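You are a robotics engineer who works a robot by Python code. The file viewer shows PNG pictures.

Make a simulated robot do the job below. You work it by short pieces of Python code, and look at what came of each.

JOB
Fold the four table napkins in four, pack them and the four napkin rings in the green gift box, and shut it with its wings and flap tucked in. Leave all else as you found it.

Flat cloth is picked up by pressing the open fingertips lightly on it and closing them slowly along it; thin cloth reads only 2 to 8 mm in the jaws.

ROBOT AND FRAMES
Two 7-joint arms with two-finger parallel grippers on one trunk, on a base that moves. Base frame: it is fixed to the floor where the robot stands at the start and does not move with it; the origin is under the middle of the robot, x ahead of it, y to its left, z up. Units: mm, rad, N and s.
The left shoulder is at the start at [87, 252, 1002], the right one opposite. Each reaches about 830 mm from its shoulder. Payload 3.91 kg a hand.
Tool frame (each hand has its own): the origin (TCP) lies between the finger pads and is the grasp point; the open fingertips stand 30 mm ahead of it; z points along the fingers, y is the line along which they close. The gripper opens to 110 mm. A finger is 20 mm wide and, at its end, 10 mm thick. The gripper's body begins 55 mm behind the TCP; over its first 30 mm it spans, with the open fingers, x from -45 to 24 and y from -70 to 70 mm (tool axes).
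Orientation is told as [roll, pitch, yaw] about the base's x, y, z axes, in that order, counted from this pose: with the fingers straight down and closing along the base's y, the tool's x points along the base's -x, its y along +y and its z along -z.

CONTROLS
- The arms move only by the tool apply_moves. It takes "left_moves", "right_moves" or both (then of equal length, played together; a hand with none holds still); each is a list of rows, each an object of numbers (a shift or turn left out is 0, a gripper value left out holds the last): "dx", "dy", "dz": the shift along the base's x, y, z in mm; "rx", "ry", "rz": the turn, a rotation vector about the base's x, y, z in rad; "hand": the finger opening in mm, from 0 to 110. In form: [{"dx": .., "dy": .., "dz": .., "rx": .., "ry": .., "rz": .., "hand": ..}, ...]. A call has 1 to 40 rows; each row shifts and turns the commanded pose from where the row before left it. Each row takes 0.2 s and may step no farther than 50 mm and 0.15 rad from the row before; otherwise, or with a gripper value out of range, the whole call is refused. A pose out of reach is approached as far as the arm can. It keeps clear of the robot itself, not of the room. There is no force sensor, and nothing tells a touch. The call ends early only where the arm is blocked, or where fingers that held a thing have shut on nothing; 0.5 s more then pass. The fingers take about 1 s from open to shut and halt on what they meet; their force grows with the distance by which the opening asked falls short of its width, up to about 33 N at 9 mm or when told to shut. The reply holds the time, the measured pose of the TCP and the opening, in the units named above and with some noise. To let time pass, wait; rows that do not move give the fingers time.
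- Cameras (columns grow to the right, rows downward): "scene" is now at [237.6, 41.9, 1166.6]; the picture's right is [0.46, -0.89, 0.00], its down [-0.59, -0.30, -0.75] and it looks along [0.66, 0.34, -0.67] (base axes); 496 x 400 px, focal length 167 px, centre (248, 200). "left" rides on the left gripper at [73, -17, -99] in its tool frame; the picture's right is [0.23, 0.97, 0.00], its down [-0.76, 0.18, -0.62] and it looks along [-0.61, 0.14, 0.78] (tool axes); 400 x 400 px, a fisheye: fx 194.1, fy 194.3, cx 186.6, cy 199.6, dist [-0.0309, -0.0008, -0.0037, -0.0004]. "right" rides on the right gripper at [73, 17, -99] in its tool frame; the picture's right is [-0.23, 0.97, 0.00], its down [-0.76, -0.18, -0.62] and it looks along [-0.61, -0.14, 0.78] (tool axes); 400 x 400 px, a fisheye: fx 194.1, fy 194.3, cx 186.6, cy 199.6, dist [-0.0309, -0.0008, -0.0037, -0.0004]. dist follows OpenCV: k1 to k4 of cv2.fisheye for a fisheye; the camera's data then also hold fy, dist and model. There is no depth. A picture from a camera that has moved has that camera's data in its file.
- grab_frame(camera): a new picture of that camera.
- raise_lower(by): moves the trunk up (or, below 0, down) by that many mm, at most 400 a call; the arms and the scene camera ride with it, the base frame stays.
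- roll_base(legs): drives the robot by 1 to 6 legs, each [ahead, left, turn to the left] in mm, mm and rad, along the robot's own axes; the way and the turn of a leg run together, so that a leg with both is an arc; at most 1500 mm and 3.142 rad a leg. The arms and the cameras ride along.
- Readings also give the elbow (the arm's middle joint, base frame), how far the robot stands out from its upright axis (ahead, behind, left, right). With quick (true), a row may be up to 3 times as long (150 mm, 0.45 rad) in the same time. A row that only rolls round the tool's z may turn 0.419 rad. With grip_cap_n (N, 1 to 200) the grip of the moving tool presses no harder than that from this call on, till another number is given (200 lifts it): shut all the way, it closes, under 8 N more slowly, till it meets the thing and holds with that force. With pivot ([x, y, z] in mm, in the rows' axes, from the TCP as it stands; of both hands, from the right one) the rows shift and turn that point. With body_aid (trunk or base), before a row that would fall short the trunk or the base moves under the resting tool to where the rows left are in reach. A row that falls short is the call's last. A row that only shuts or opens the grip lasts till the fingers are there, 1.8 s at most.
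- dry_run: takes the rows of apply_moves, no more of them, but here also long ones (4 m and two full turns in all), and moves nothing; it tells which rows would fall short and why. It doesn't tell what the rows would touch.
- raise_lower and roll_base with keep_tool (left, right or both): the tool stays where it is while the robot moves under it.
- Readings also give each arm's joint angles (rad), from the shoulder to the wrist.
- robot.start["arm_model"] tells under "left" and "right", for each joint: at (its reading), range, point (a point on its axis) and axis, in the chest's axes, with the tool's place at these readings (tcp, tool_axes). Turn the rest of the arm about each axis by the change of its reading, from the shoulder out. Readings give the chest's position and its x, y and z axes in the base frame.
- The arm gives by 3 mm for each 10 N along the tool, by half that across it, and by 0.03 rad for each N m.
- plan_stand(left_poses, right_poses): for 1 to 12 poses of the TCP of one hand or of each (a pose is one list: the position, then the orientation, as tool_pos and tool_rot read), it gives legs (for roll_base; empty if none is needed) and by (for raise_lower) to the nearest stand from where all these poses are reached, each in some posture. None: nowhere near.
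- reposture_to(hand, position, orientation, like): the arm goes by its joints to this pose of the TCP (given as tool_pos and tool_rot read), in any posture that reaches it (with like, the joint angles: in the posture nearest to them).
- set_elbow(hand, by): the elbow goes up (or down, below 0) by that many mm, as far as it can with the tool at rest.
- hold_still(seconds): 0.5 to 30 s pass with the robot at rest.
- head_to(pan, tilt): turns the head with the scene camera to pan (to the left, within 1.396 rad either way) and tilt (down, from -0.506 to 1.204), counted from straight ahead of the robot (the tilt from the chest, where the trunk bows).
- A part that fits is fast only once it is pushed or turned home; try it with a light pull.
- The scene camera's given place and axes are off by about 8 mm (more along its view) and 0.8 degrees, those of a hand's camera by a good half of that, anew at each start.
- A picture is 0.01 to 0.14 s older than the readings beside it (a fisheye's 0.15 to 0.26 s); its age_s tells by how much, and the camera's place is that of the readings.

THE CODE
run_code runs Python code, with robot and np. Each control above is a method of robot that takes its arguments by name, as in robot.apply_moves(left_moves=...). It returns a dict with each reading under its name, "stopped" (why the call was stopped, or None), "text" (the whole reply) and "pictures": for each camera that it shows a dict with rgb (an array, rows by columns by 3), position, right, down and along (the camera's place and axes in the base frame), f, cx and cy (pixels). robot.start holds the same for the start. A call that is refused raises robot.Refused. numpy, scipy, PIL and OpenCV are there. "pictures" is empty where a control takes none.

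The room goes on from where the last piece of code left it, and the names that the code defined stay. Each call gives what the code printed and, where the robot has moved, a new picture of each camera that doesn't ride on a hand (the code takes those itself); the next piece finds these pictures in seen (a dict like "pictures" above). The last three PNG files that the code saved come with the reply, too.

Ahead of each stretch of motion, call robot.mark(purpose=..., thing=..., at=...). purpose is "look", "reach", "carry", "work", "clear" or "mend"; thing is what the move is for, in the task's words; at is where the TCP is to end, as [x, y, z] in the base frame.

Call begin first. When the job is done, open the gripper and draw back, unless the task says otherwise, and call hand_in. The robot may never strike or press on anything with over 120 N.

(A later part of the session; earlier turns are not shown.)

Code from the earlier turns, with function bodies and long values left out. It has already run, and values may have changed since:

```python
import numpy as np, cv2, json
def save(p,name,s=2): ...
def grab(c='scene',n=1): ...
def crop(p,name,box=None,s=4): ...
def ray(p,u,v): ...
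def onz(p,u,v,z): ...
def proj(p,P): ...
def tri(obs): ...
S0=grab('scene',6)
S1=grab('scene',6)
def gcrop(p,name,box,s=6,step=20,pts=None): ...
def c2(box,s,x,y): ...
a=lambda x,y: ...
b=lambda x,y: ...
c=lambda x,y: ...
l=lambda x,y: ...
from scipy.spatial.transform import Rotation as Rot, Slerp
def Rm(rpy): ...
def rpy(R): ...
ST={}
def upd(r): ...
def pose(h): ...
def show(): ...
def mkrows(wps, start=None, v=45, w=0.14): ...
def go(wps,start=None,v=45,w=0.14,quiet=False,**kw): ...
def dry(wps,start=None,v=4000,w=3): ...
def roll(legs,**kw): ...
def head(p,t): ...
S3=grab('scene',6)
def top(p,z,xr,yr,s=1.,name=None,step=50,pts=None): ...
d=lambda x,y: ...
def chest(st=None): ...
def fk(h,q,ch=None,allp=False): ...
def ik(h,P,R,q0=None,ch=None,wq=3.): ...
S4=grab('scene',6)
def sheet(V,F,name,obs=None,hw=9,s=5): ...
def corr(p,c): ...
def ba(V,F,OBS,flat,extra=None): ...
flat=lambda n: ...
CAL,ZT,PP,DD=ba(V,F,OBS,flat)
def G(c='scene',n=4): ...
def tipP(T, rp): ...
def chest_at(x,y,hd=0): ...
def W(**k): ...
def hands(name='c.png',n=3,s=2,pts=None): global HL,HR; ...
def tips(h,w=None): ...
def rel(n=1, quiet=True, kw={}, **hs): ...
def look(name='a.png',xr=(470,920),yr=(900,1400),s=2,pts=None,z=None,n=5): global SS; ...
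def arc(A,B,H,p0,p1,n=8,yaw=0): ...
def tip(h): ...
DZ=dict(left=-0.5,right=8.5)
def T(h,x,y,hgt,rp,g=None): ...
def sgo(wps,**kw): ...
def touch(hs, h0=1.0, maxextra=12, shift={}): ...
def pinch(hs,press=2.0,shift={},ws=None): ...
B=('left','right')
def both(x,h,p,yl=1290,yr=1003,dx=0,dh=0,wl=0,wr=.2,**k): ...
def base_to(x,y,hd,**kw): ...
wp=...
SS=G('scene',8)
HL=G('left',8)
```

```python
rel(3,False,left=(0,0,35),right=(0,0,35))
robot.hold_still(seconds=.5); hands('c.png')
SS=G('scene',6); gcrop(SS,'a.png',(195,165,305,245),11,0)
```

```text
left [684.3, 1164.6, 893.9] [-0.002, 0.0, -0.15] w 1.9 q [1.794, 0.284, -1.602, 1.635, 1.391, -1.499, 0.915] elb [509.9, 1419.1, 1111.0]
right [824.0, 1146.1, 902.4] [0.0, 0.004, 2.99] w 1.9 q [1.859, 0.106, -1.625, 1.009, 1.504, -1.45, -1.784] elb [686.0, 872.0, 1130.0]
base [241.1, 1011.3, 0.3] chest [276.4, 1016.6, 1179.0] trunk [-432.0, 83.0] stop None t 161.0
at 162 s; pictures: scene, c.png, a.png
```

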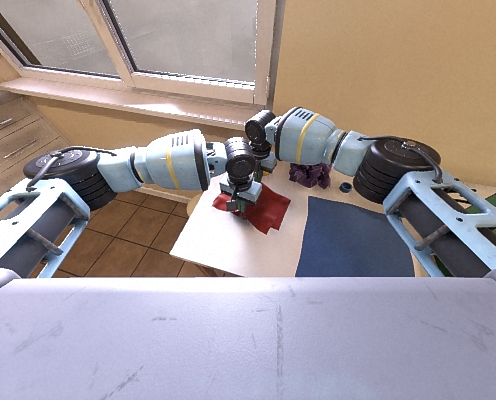

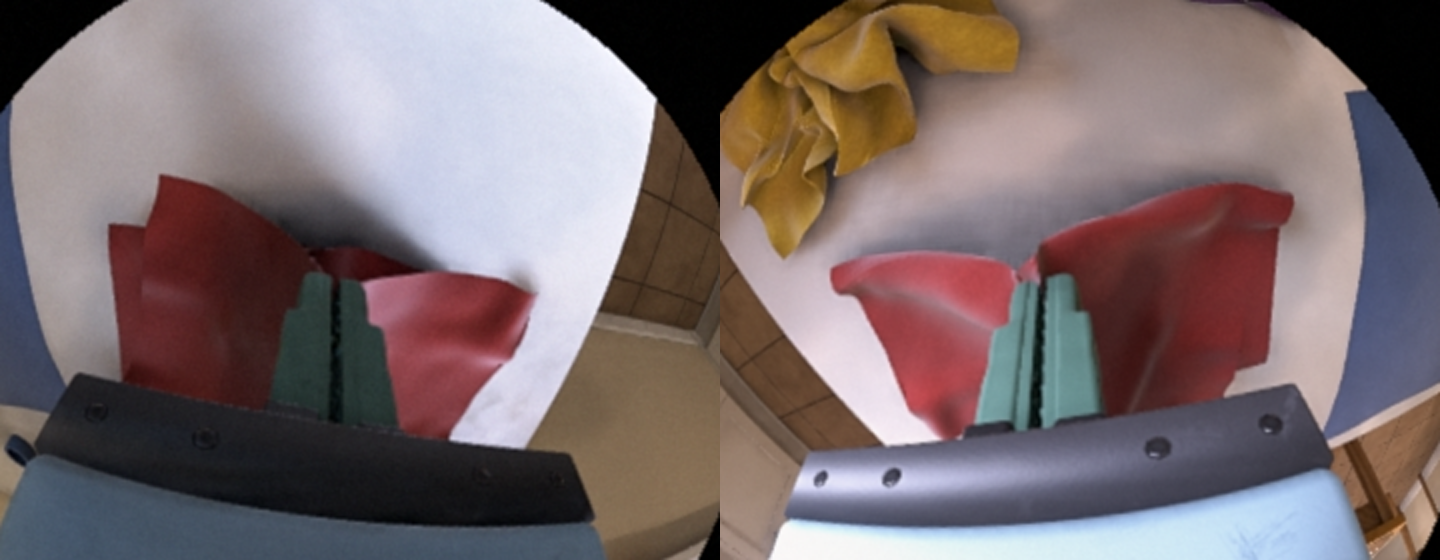

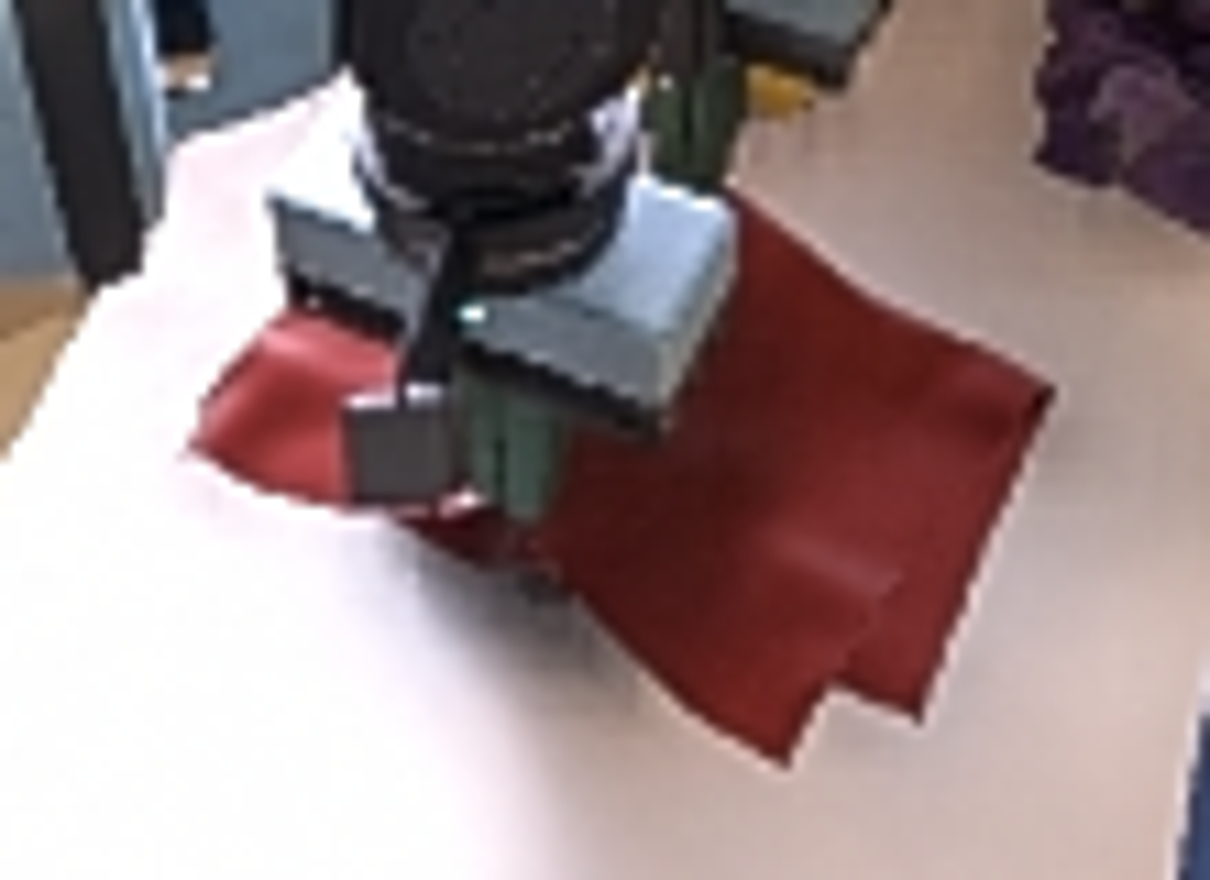

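```python
HL=G('left',8); gcrop(HL,'b.png',(110,110,290,200),7,0)
top(HL,ZT+2,(620,800),(1020,1300),4.5,'c.png',step=20)
top(SS,ZT+2,(620,860),(1000,1320),4,'a.png',step=20)
```

```text
at 162 s; pictures: b.png, c.png, a.png
```

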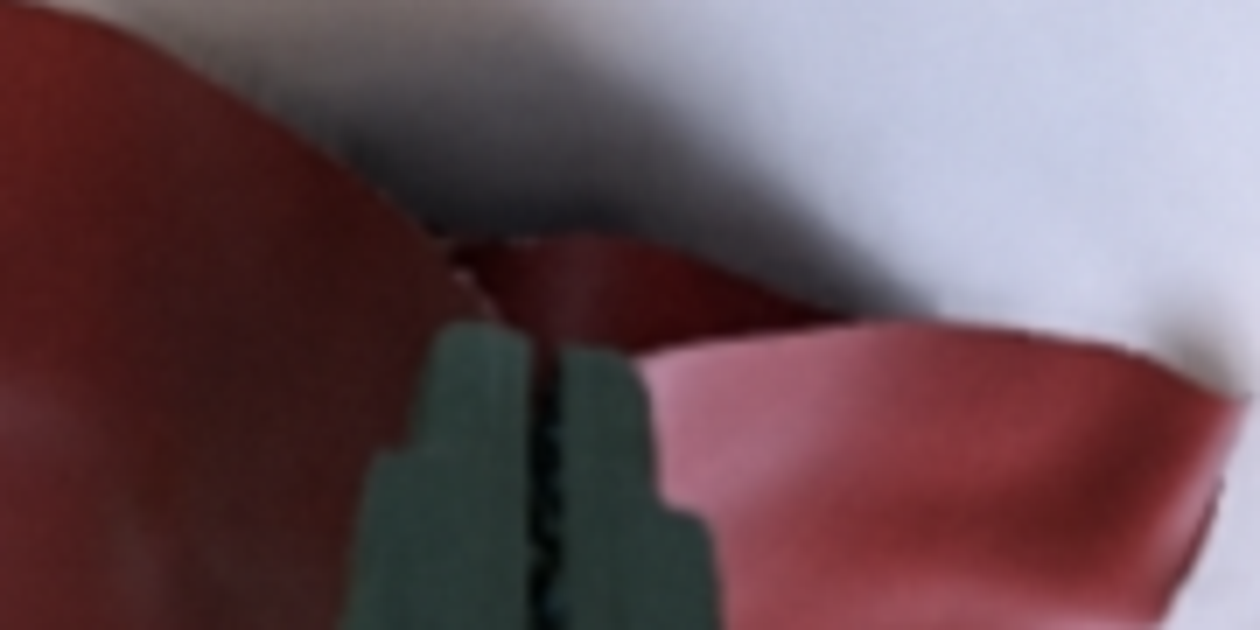

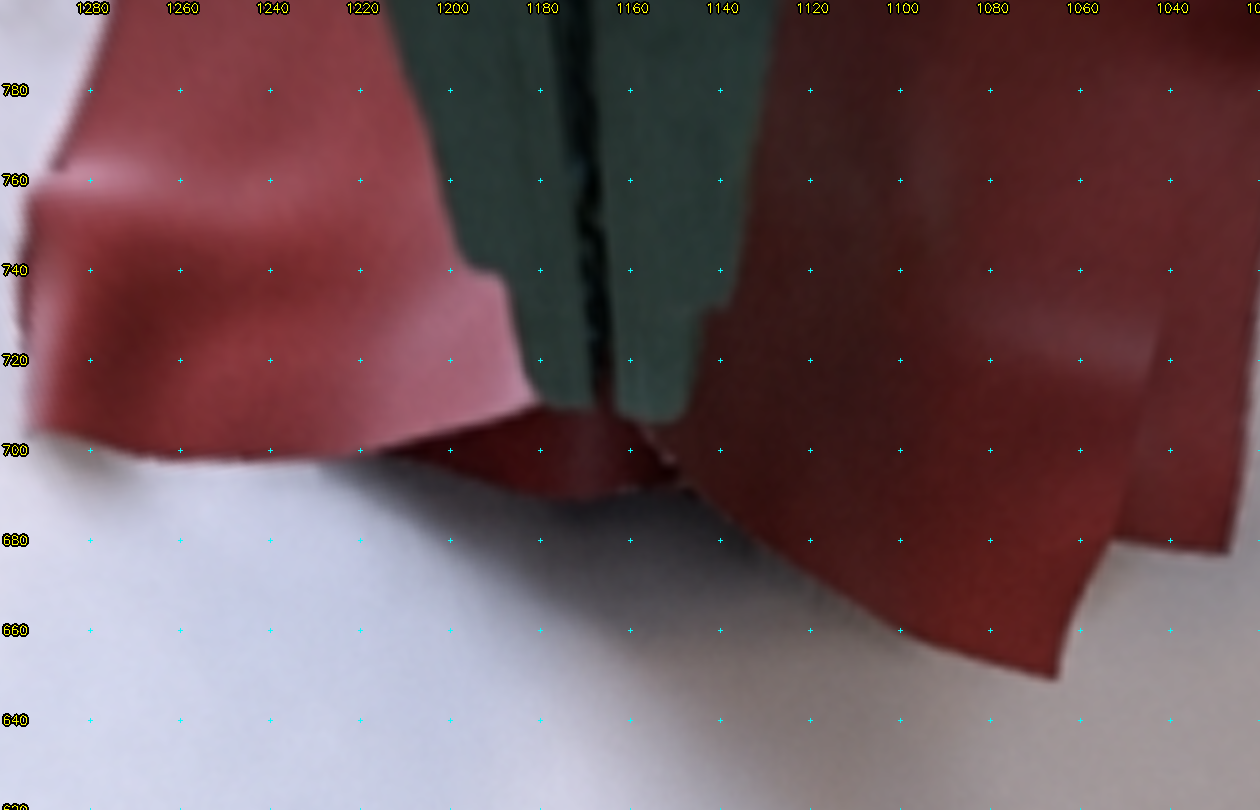

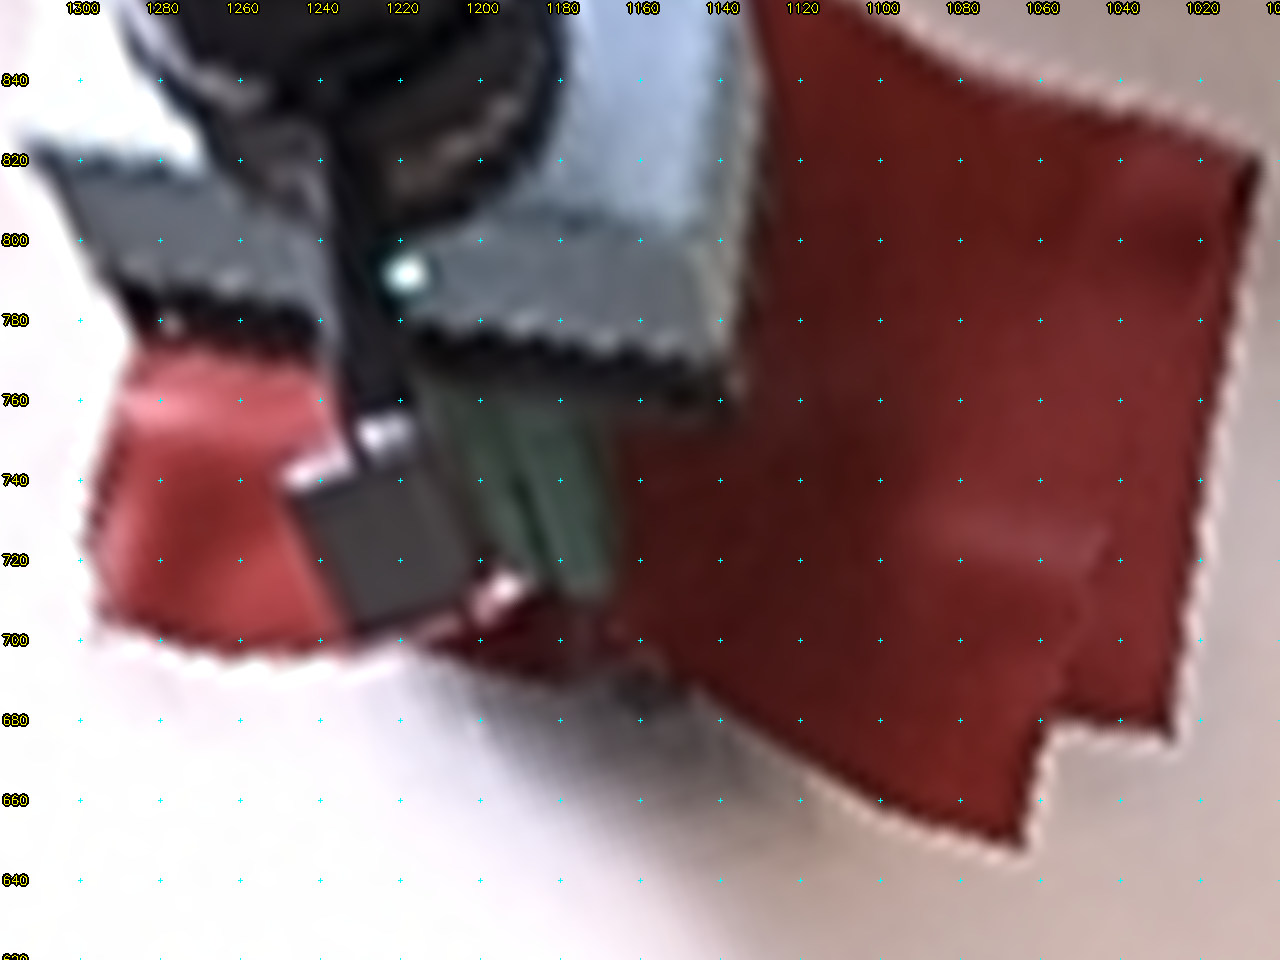

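```python
sgo([W(left=T('left',687,1165,50,[0,0,-.155]))],v=20,quiet=True)
rel(3,left=(0,0,0,0,0,0,70))
sgo([W(left=T('left',694,1164,9,[0,0,-.155]))],v=15,quiet=True); hands('b.png')
r=upd(robot.apply_moves(left_moves=[dict(hand=w) for w in(60,50,40,30,20,0,0,0)])); print(ST['left_grip_width'])
sgo([W(left=T('left',692,1164,85,[0,0,-.155]),right=T('right',822,1146,90,[0,0,2.99]))],v=20)
robot.hold_still(seconds=.5); hands('c.png')
```

```text
3.0
left [691.8, 1163.7, 908.9] [0.0, 0.002, -0.152] w 3.0 q [1.824, 0.271, -1.593, 1.611, 1.422, -1.515, 0.899] elb [513.9, 1415.0, 1121.0]
right [822.1, 1146.3, 923.9] [0.002, -0.005, 2.99] w 1.9 q [1.887, 0.113, -1.602, 1.026, 1.522, -1.492, -1.778] elb [687.8, 870.1, 1141.0]
base [241.1, 1011.3, 0.3] chest [276.7, 1016.4, 1179.2] trunk [-432.0, 83.0] stop None t 169.4
at 170 s; pictures: scene, b.png, c.png
```

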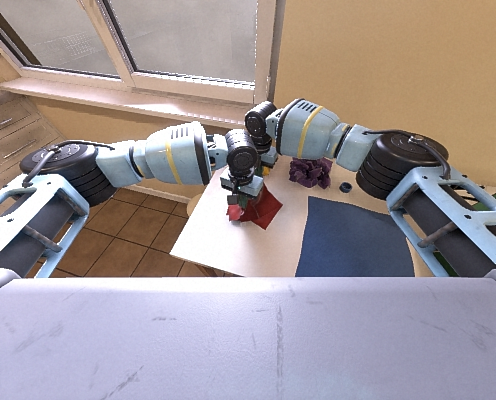

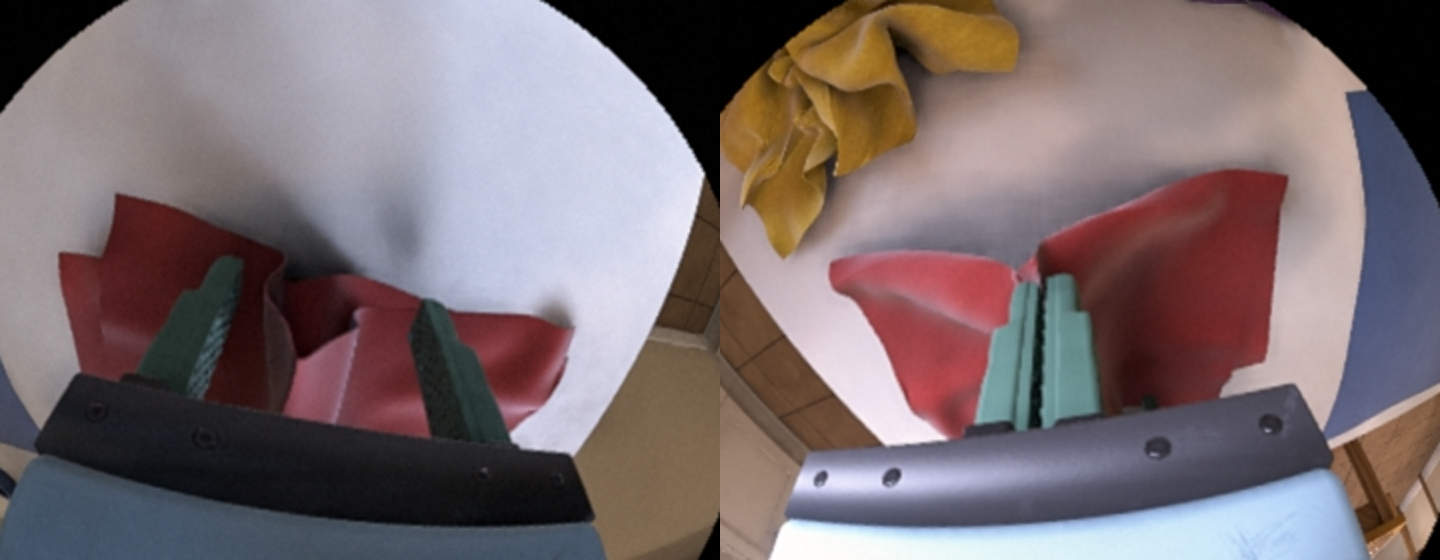

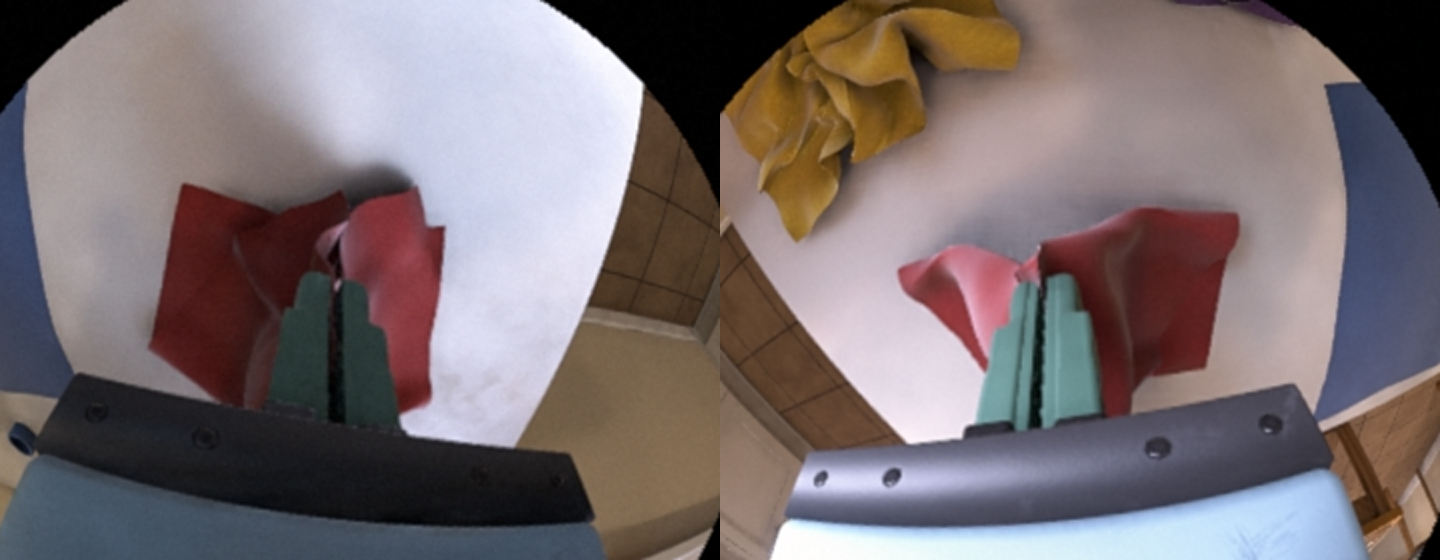

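```python
sgo([W(left=T('left',690,1164,200,[0,0,-.155]),right=T('right',822,1146,200,[0,0,2.99]))],v=25)
robot.hold_still(seconds=.7); hands('c.png')
SS=G('scene',6); gcrop(SS,'a.png',(195,135,305,245),9,0)
```

```text
left [689.7, 1164.4, 1024.4] [0.005, 0.003, -0.157] w 3.0 q [1.993, 0.272, -1.464, 1.635, 1.595, -1.688, 0.913] elb [517.3, 1416.8, 1180.1]
right [821.8, 1145.2, 1033.4] [-0.002, 0.002, 2.99] w 1.9 q [2.053, 0.122, -1.532, 1.047, 1.611, -1.648, -1.768] elb [688.8, 867.9, 1198.0]
base [241.1, 1011.3, 0.3] chest [276.6, 1016.3, 1179.0] trunk [-432.0, 83.0] stop None t 171.5
at 172 s; pictures: scene, c.png, a.png
```

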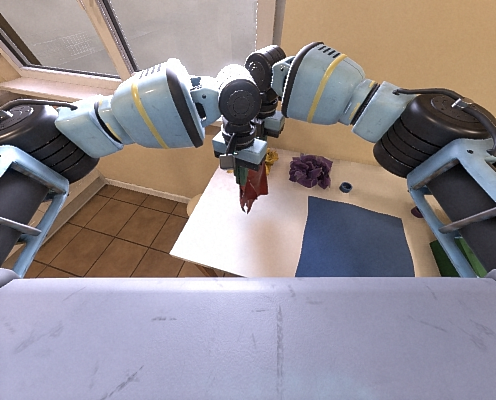

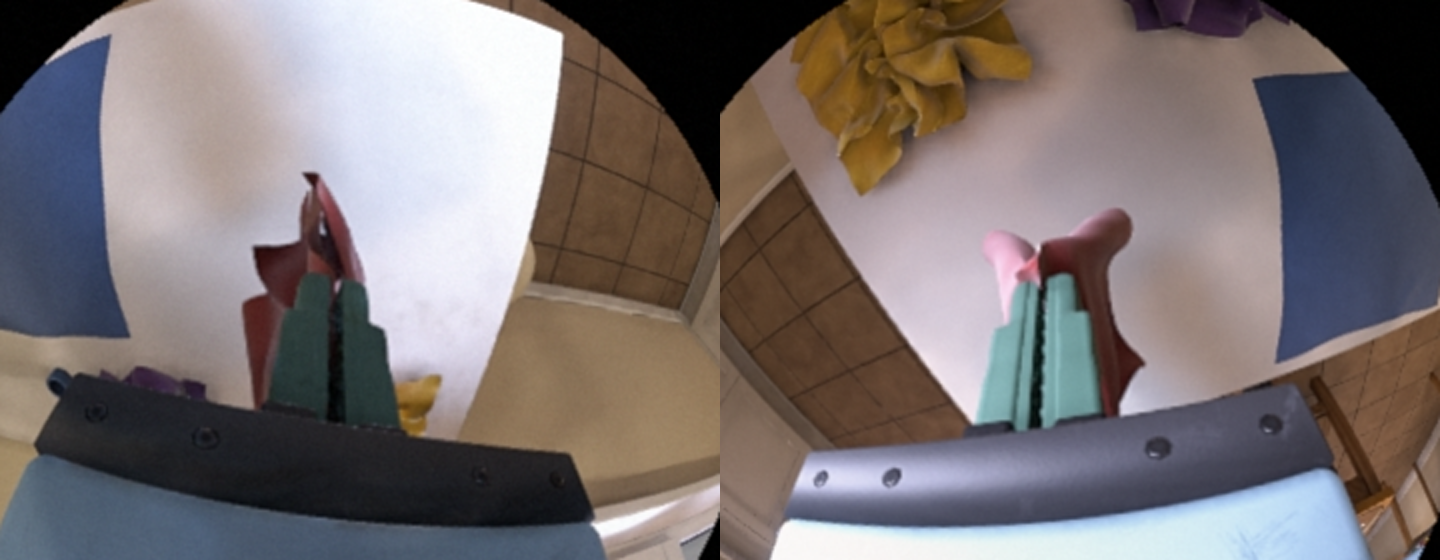

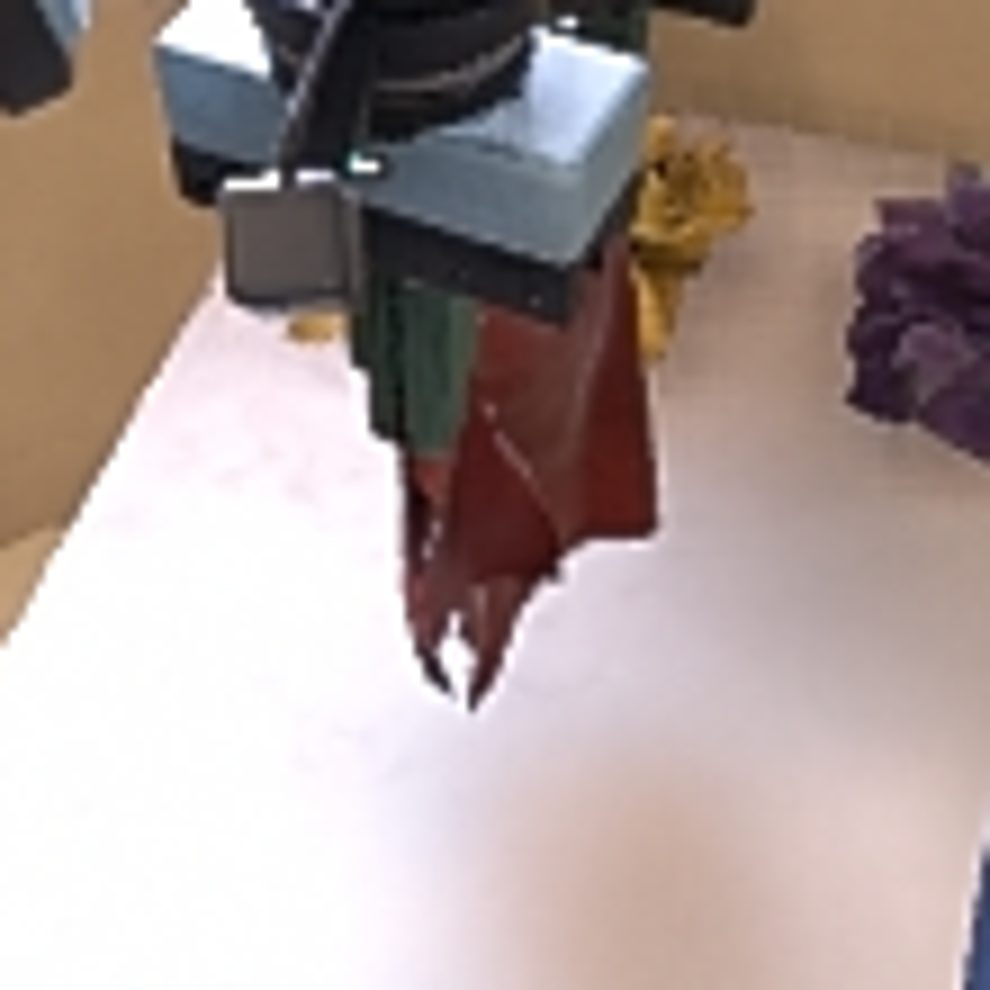

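```python
def pair(c,h,ang,sep,tilt=0.,dh=0.,**k):
    # two hands on one crease; ang = direction from right to left hand minus pi/2; tilt<0: fingers lean forward
    u=np.array([-np.sin(ang),np.cos(ang)]); Rt=Rot.from_rotvec(tilt*np.r_[u,0]).as_matrix(); o={}
    for hn,s in(('left',1),('right',-1)):
        R=Rt@Rm([0,0,ang-s*np.pi/2]); p=np.array(c)+s*u*sep/2
        o[hn]=(tipP([p[0],p[1],ZT+DZ[hn]+h+s*dh],R),R,k.get('g'))
    k.pop('g',None); return W(**o,**k)
robot.mark(purpose='carry',thing='red napkin',at=[640,430,1100])
a0=np.pi/2-.148
wp=[pair((756+(671-756)*t,1155+(1144-1155)*t),200+70*t,a0+(0.3-a0)*t,134) for t in np.linspace(0,1,9)[1:]]
sgo(wp)
robot.hold_still(seconds=.7); hands('c.png')
SS=G('scene',6); gcrop(SS,'a.png',(185,110,315,245),8,0)
```

```text
left [650.6, 1208.1, 1095.1] [-0.005, 0.0, -1.268] w 3.0 q [2.122, 0.429, -1.405, 1.784, 1.756, -1.763, -0.18] elb [485.0, 1461.1, 1221.0]
right [691.1, 1079.7, 1103.7] [0.005, -0.002, 1.869] w 1.9 q [2.201, 0.396, -1.478, 1.745, 1.813, -1.707, -0.197] elb [693.0, 775.0, 1245.0]
base [241.1, 1011.3, 0.3] chest [276.7, 1016.4, 1179.0] trunk [-432.0, 83.0] stop None t 175.9
at 177 s; pictures: scene, c.png, a.png
```

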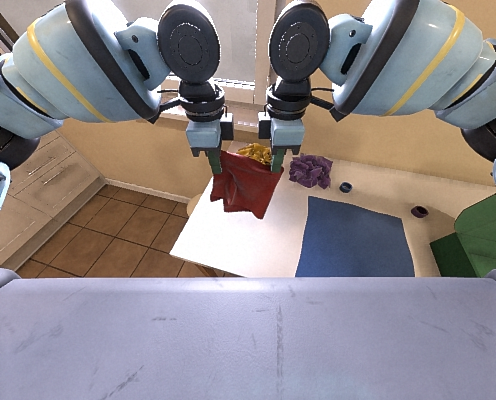

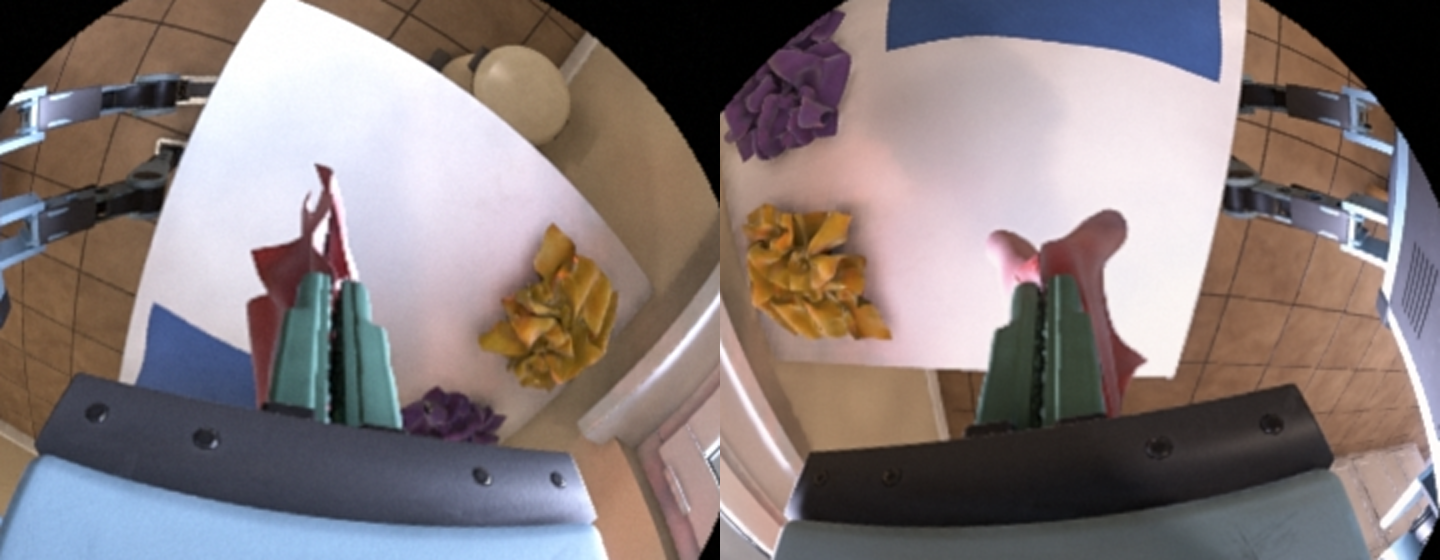

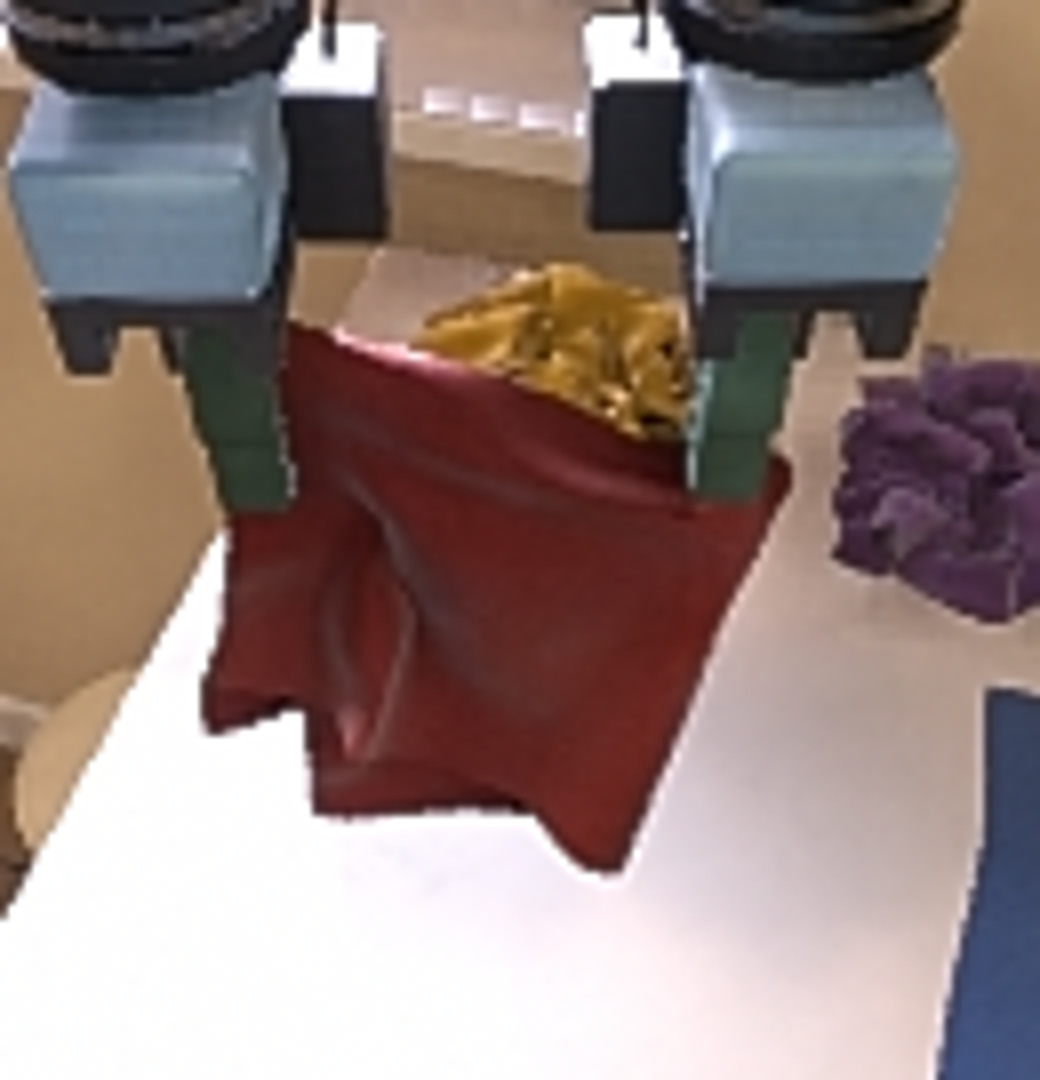

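```python
sgo([pair((671,1144),270,0.3,134,dh=-16)],v=15)
robot.hold_still(seconds=.7); HL=G('left',6); HR=G('right',6)
SS=G('scene',8); gcrop(SS,'a.png',(200,140,300,230),11,10)
gcrop(HL,'b.png',(120,85,230,235),7,10); gcrop(HR,'c.png',(130,105,260,235),7,10)
```

```text
left [651.2, 1207.8, 1078.5] [0.003, 0.0, -1.274] w 3.0 q [2.093, 0.436, -1.419, 1.803, 1.719, -1.74, -0.182] elb [485.9, 1462.1, 1211.9]
right [690.9, 1080.4, 1119.7] [-0.003, -0.002, 1.869] w 1.9 q [2.224, 0.389, -1.461, 1.73, 1.829, -1.73, -0.199] elb [691.0, 775.9, 1252.1]
base [241.1, 1011.3, 0.3] chest [276.6, 1016.4, 1179.0] trunk [-432.0, 83.0] stop None t 177.6
at 179 s; pictures: scene, a.png, b.png, c.png
```

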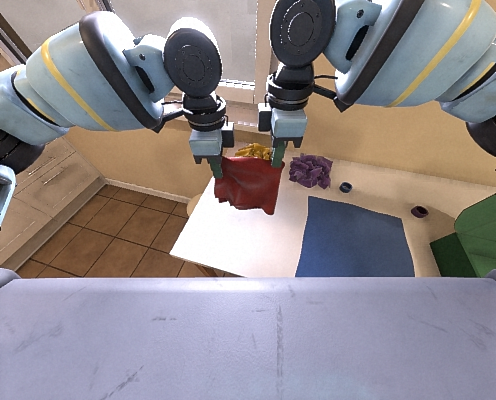

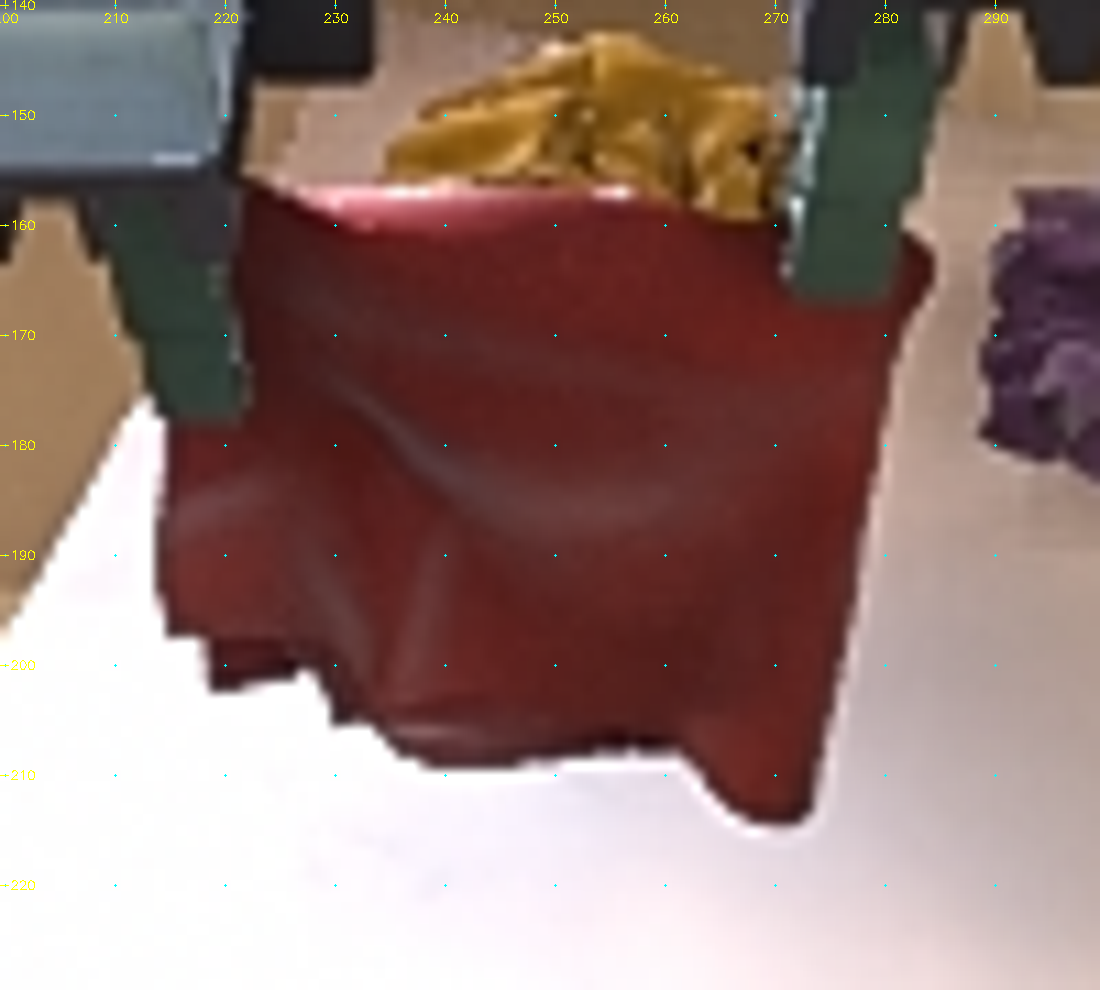

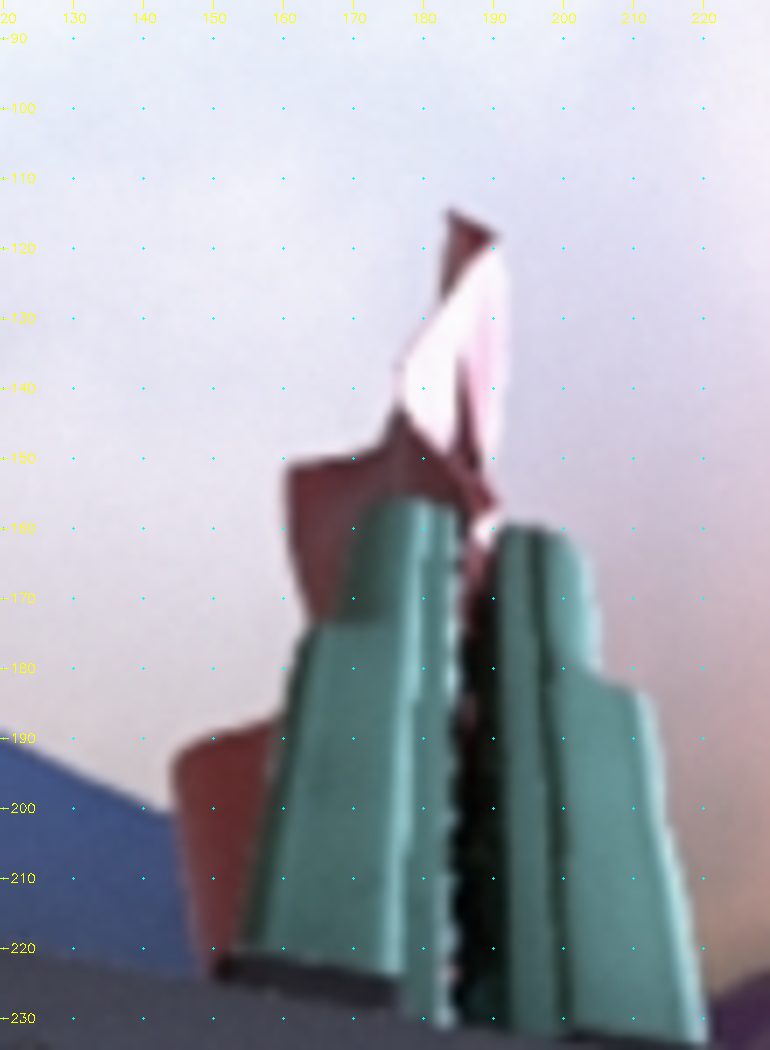

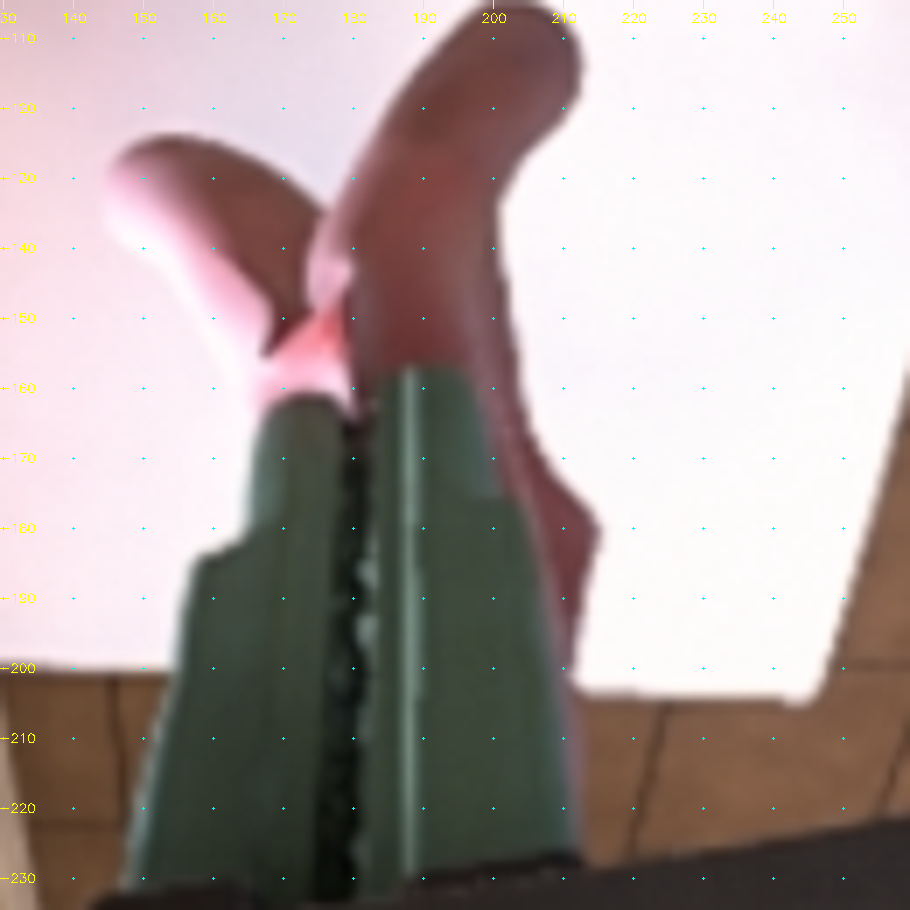

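```python
base_to(150,412,0)
robot.hold_still(seconds=.5)
SB=G('scene',8); gcrop(SB,'a.png',(130,60,380,280),5,20,pts=[PP[n] for n in PP if n[:3] in('box','win')]); hands('b.png')
```

```text
left [591.2, 496.4, 1079.2] [0.003, 0.0, -1.576] w 3.0 q [2.094, 0.435, -1.419, 1.803, 1.719, -1.74, -0.182] elb [508.0, 787.7, 1212.9]
right [590.9, 363.1, 1119.4] [-0.003, -0.002, 1.569] w 1.9 q [2.224, 0.389, -1.461, 1.73, 1.829, -1.73, -0.199] elb [501.0, 72.0, 1252.0]
base [138.7, 423.1, -0.002] chest [176.0, 425.1, 1178.8] trunk [-431.0, 83.0] stop None t 184.2
at 185 s; pictures: scene, a.png, b.png
```

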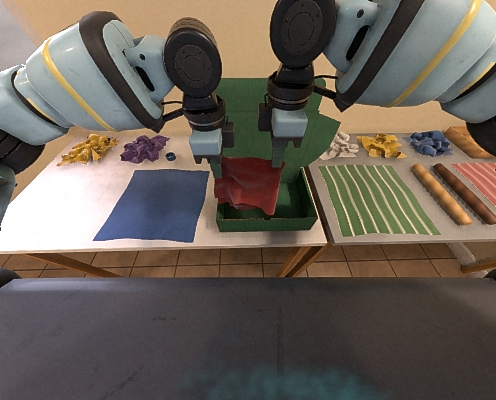

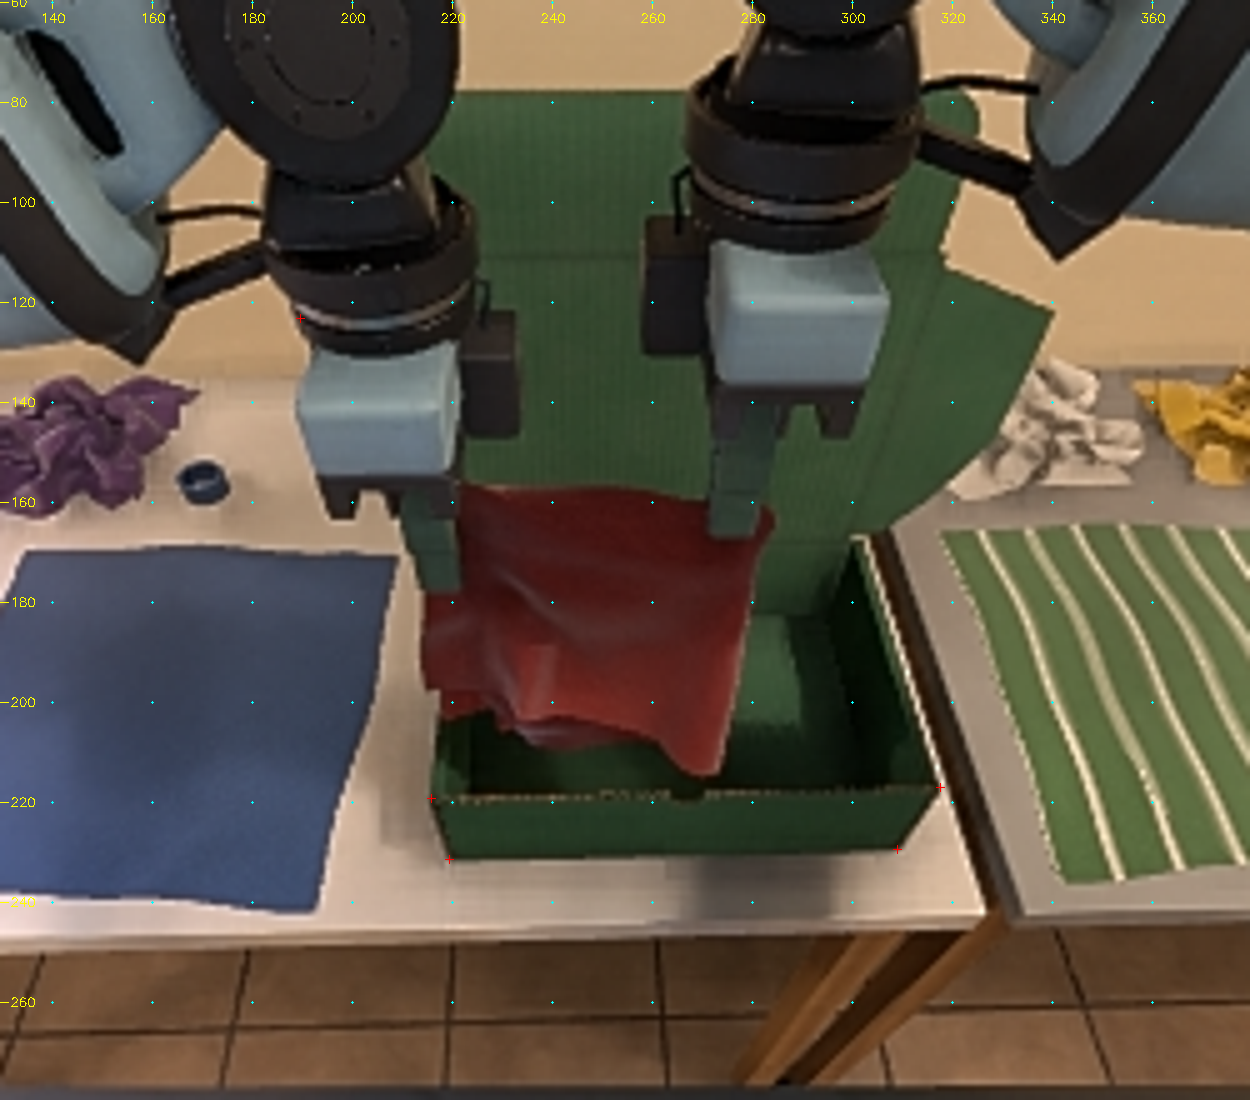

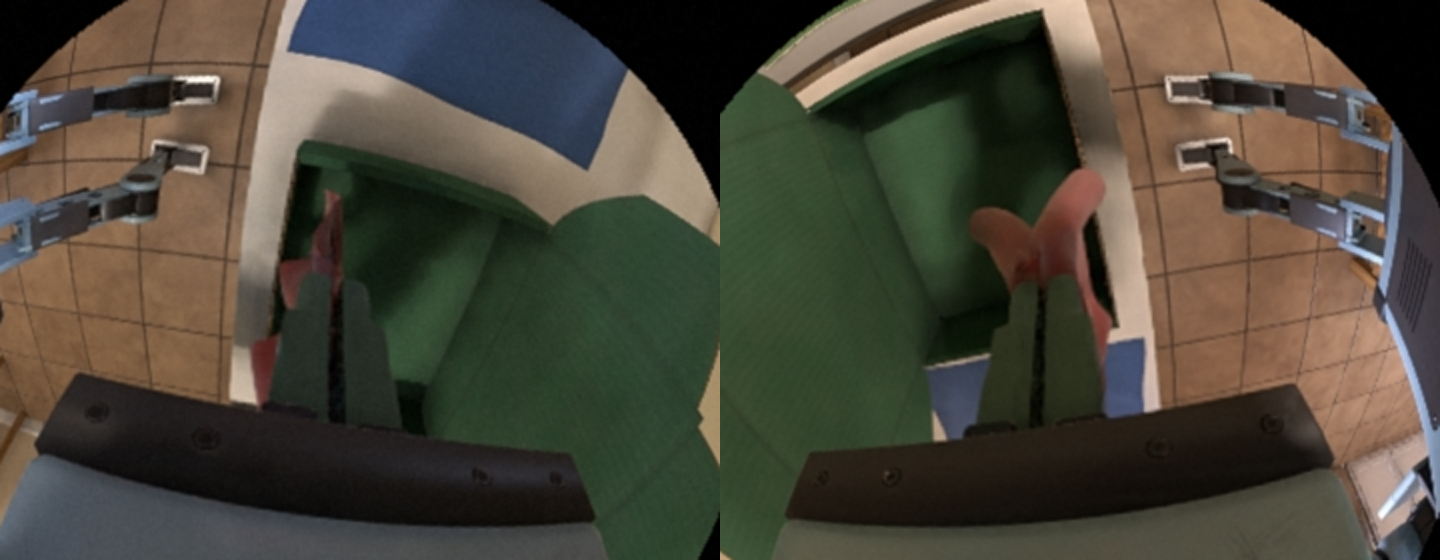

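```python
cS=lambda p:corr(p,CAL['S'])
S0c,S1c,S3c,S4c=[cS(p) for p in(S0,S1,S3,S4)]
a=lambda x,y:(S0c,)+c2((40,40),5,x,y); b=lambda x,y:(S1c,)+c2((160,165),5,x,y); d=lambda x,y:(S3c,x/3-.5,y/3-.5); e=lambda x,y:(SB,)+c2((130,60),5,x,y)
hl=lambda x,y:(HL,x/2+19.5,y/2+19.5); hr=lambda x,y:(HR,(x-720)/2+19.5,y/2+19.5)
for n,o in dict(lidTR=[a(1197,220),b(1041,205),e(945,250)],wingR=[b(1206,296),e(1054,312)],hingeRo=[b(1010,540),e(868,535)],
  lidTL=[a(793,195),b(636,148),d(1160,344)],hingeL=[a(835,504),b(618,379),d(1048,568)],flapTL=[a(790,45),b(652,55),d(1225,225)],flapTR=[a(1193,42),b(1035,72),e(970,95)],
  floorBR=[b(922,622),e(833,616),d(1280,628)],floorBL=[a(848,596),b(620,470)],notch=[a(822,683),b(597,580),d(1413,742),e(688,796)]).items():
    X,er=tri(o); print(n,X.round(),np.round(er,1).tolist())
top(SB,ZT+91,(520,820),(170,570),3,'a.png',step=20)
```

```text
lidTR [ 785.  222. 1104.] [[-0.2, -0.0], [0.3, -0.0], [-0.1, 0.1]]
wingR [ 783.  144. 1069.] [[-0.1, 0.1], [0.1, -0.1]]
hingeRo [777. 211. 894.] [[0.4, -0.4], [-0.2, 0.4]]
lidTL [ 778.  513. 1102.] [[-0.4, 0.4], [0.3, -0.1], [0.1, -0.2]]
hingeL [780. 523. 884.] [[-0.4, -0.2], [0.3, 0.2], [-0.0, 0.0]]
flapTL [ 782.  502. 1179.] [[-1.0, 0.2], [0.8, 0.2], [0.2, -0.7]]
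flapTR [ 786.  235. 1180.] [[-0.3, 0.0], [0.1, 0.4], [0.3, -0.6]]
floorBR [759. 238. 821.] [[3.2, 1.3], [-3.8, 0.5], [3.6, -0.5]]
floorBL [745. 492. 821.] [[0.2, -0.3], [-0.3, 0.2]]
notch [560. 362. 878.] [[0.6, -0.4], [-0.8, -0.0], [-0.4, -0.1], [0.2, 0.2]]
at 185 s; pictures: a.png
```

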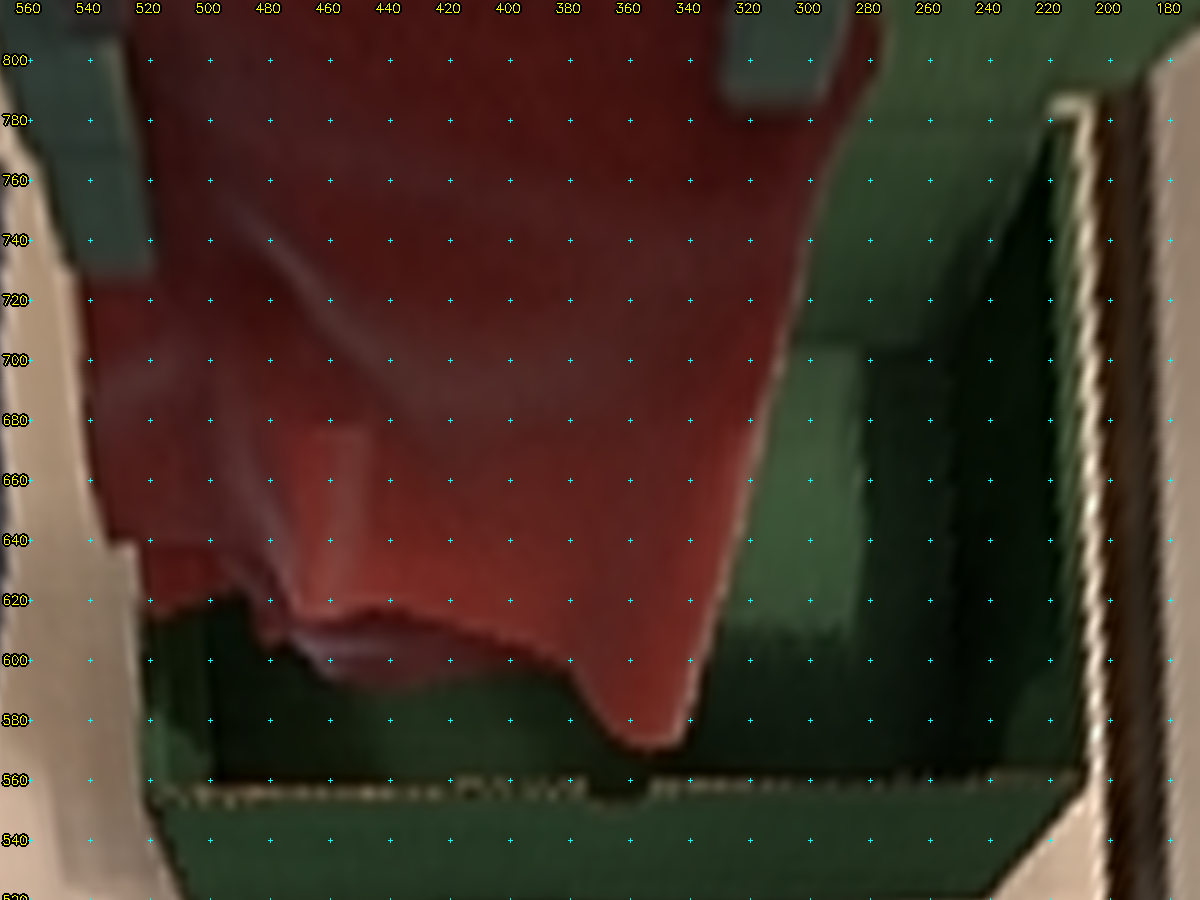

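```python
def pair2(x,y,h,sep,tilt,dh=0,dx=0,g=None,**k):
    Rt=Rot.from_rotvec([0,tilt,0]).as_matrix(); o={}
    for hn,s in(('left',1),('right',-1)):
        R=Rt@Rm([0,0,-s*np.pi/2]); o[hn]=(tipP([x+s*dx,y+s*sep/2,ZT+DZ[hn]+h+s*dh],R),R,g)
    return W(**o,**k)
robot.mark(purpose='carry',thing='red napkin',at=[625,470,860])
Y=410
wp=[pair2(700,Y,250,136,-.4,-16),pair2(742,Y,190,136,-.55,-16),pair2(742,Y,152,136,-.55,-16,v=20)]
wp2=[pair2(705,Y,132,136,-.55,-16,2),pair2(668,Y,90,136,-.5,-10,8),pair2(645,Y,50,136,-.35,-4,12),pair2(640,Y,32,136,-.25,0,14)]
print(dry(wp+wp2)); sgo(wp,v=35)
robot.hold_still(seconds=.5); hands('b.png'); SS=G('scene',6); gcrop(SS,'a.png',(190,120,330,240),8,0)
```

```text
every row is in reach
left [726.6, 477.4, 955.6] [0.552, 0.002, -1.574] w 3.0 q [1.929, 0.361, -1.67, 1.655, 0.97, -1.337, -0.175] elb [518.0, 764.0, 1153.1]
right [726.3, 341.4, 997.2] [-0.555, 0.0, 1.574] w 1.9 q [2.046, 0.431, -1.698, 1.712, 1.075, -1.321, -0.208] elb [506.1, 58.2, 1189.9]
base [138.7, 423.0, -0.002] chest [175.8, 424.3, 1179.3] trunk [-431.0, 83.0] stop None t 186.9
at 189 s; pictures: scene, b.png, a.png
```

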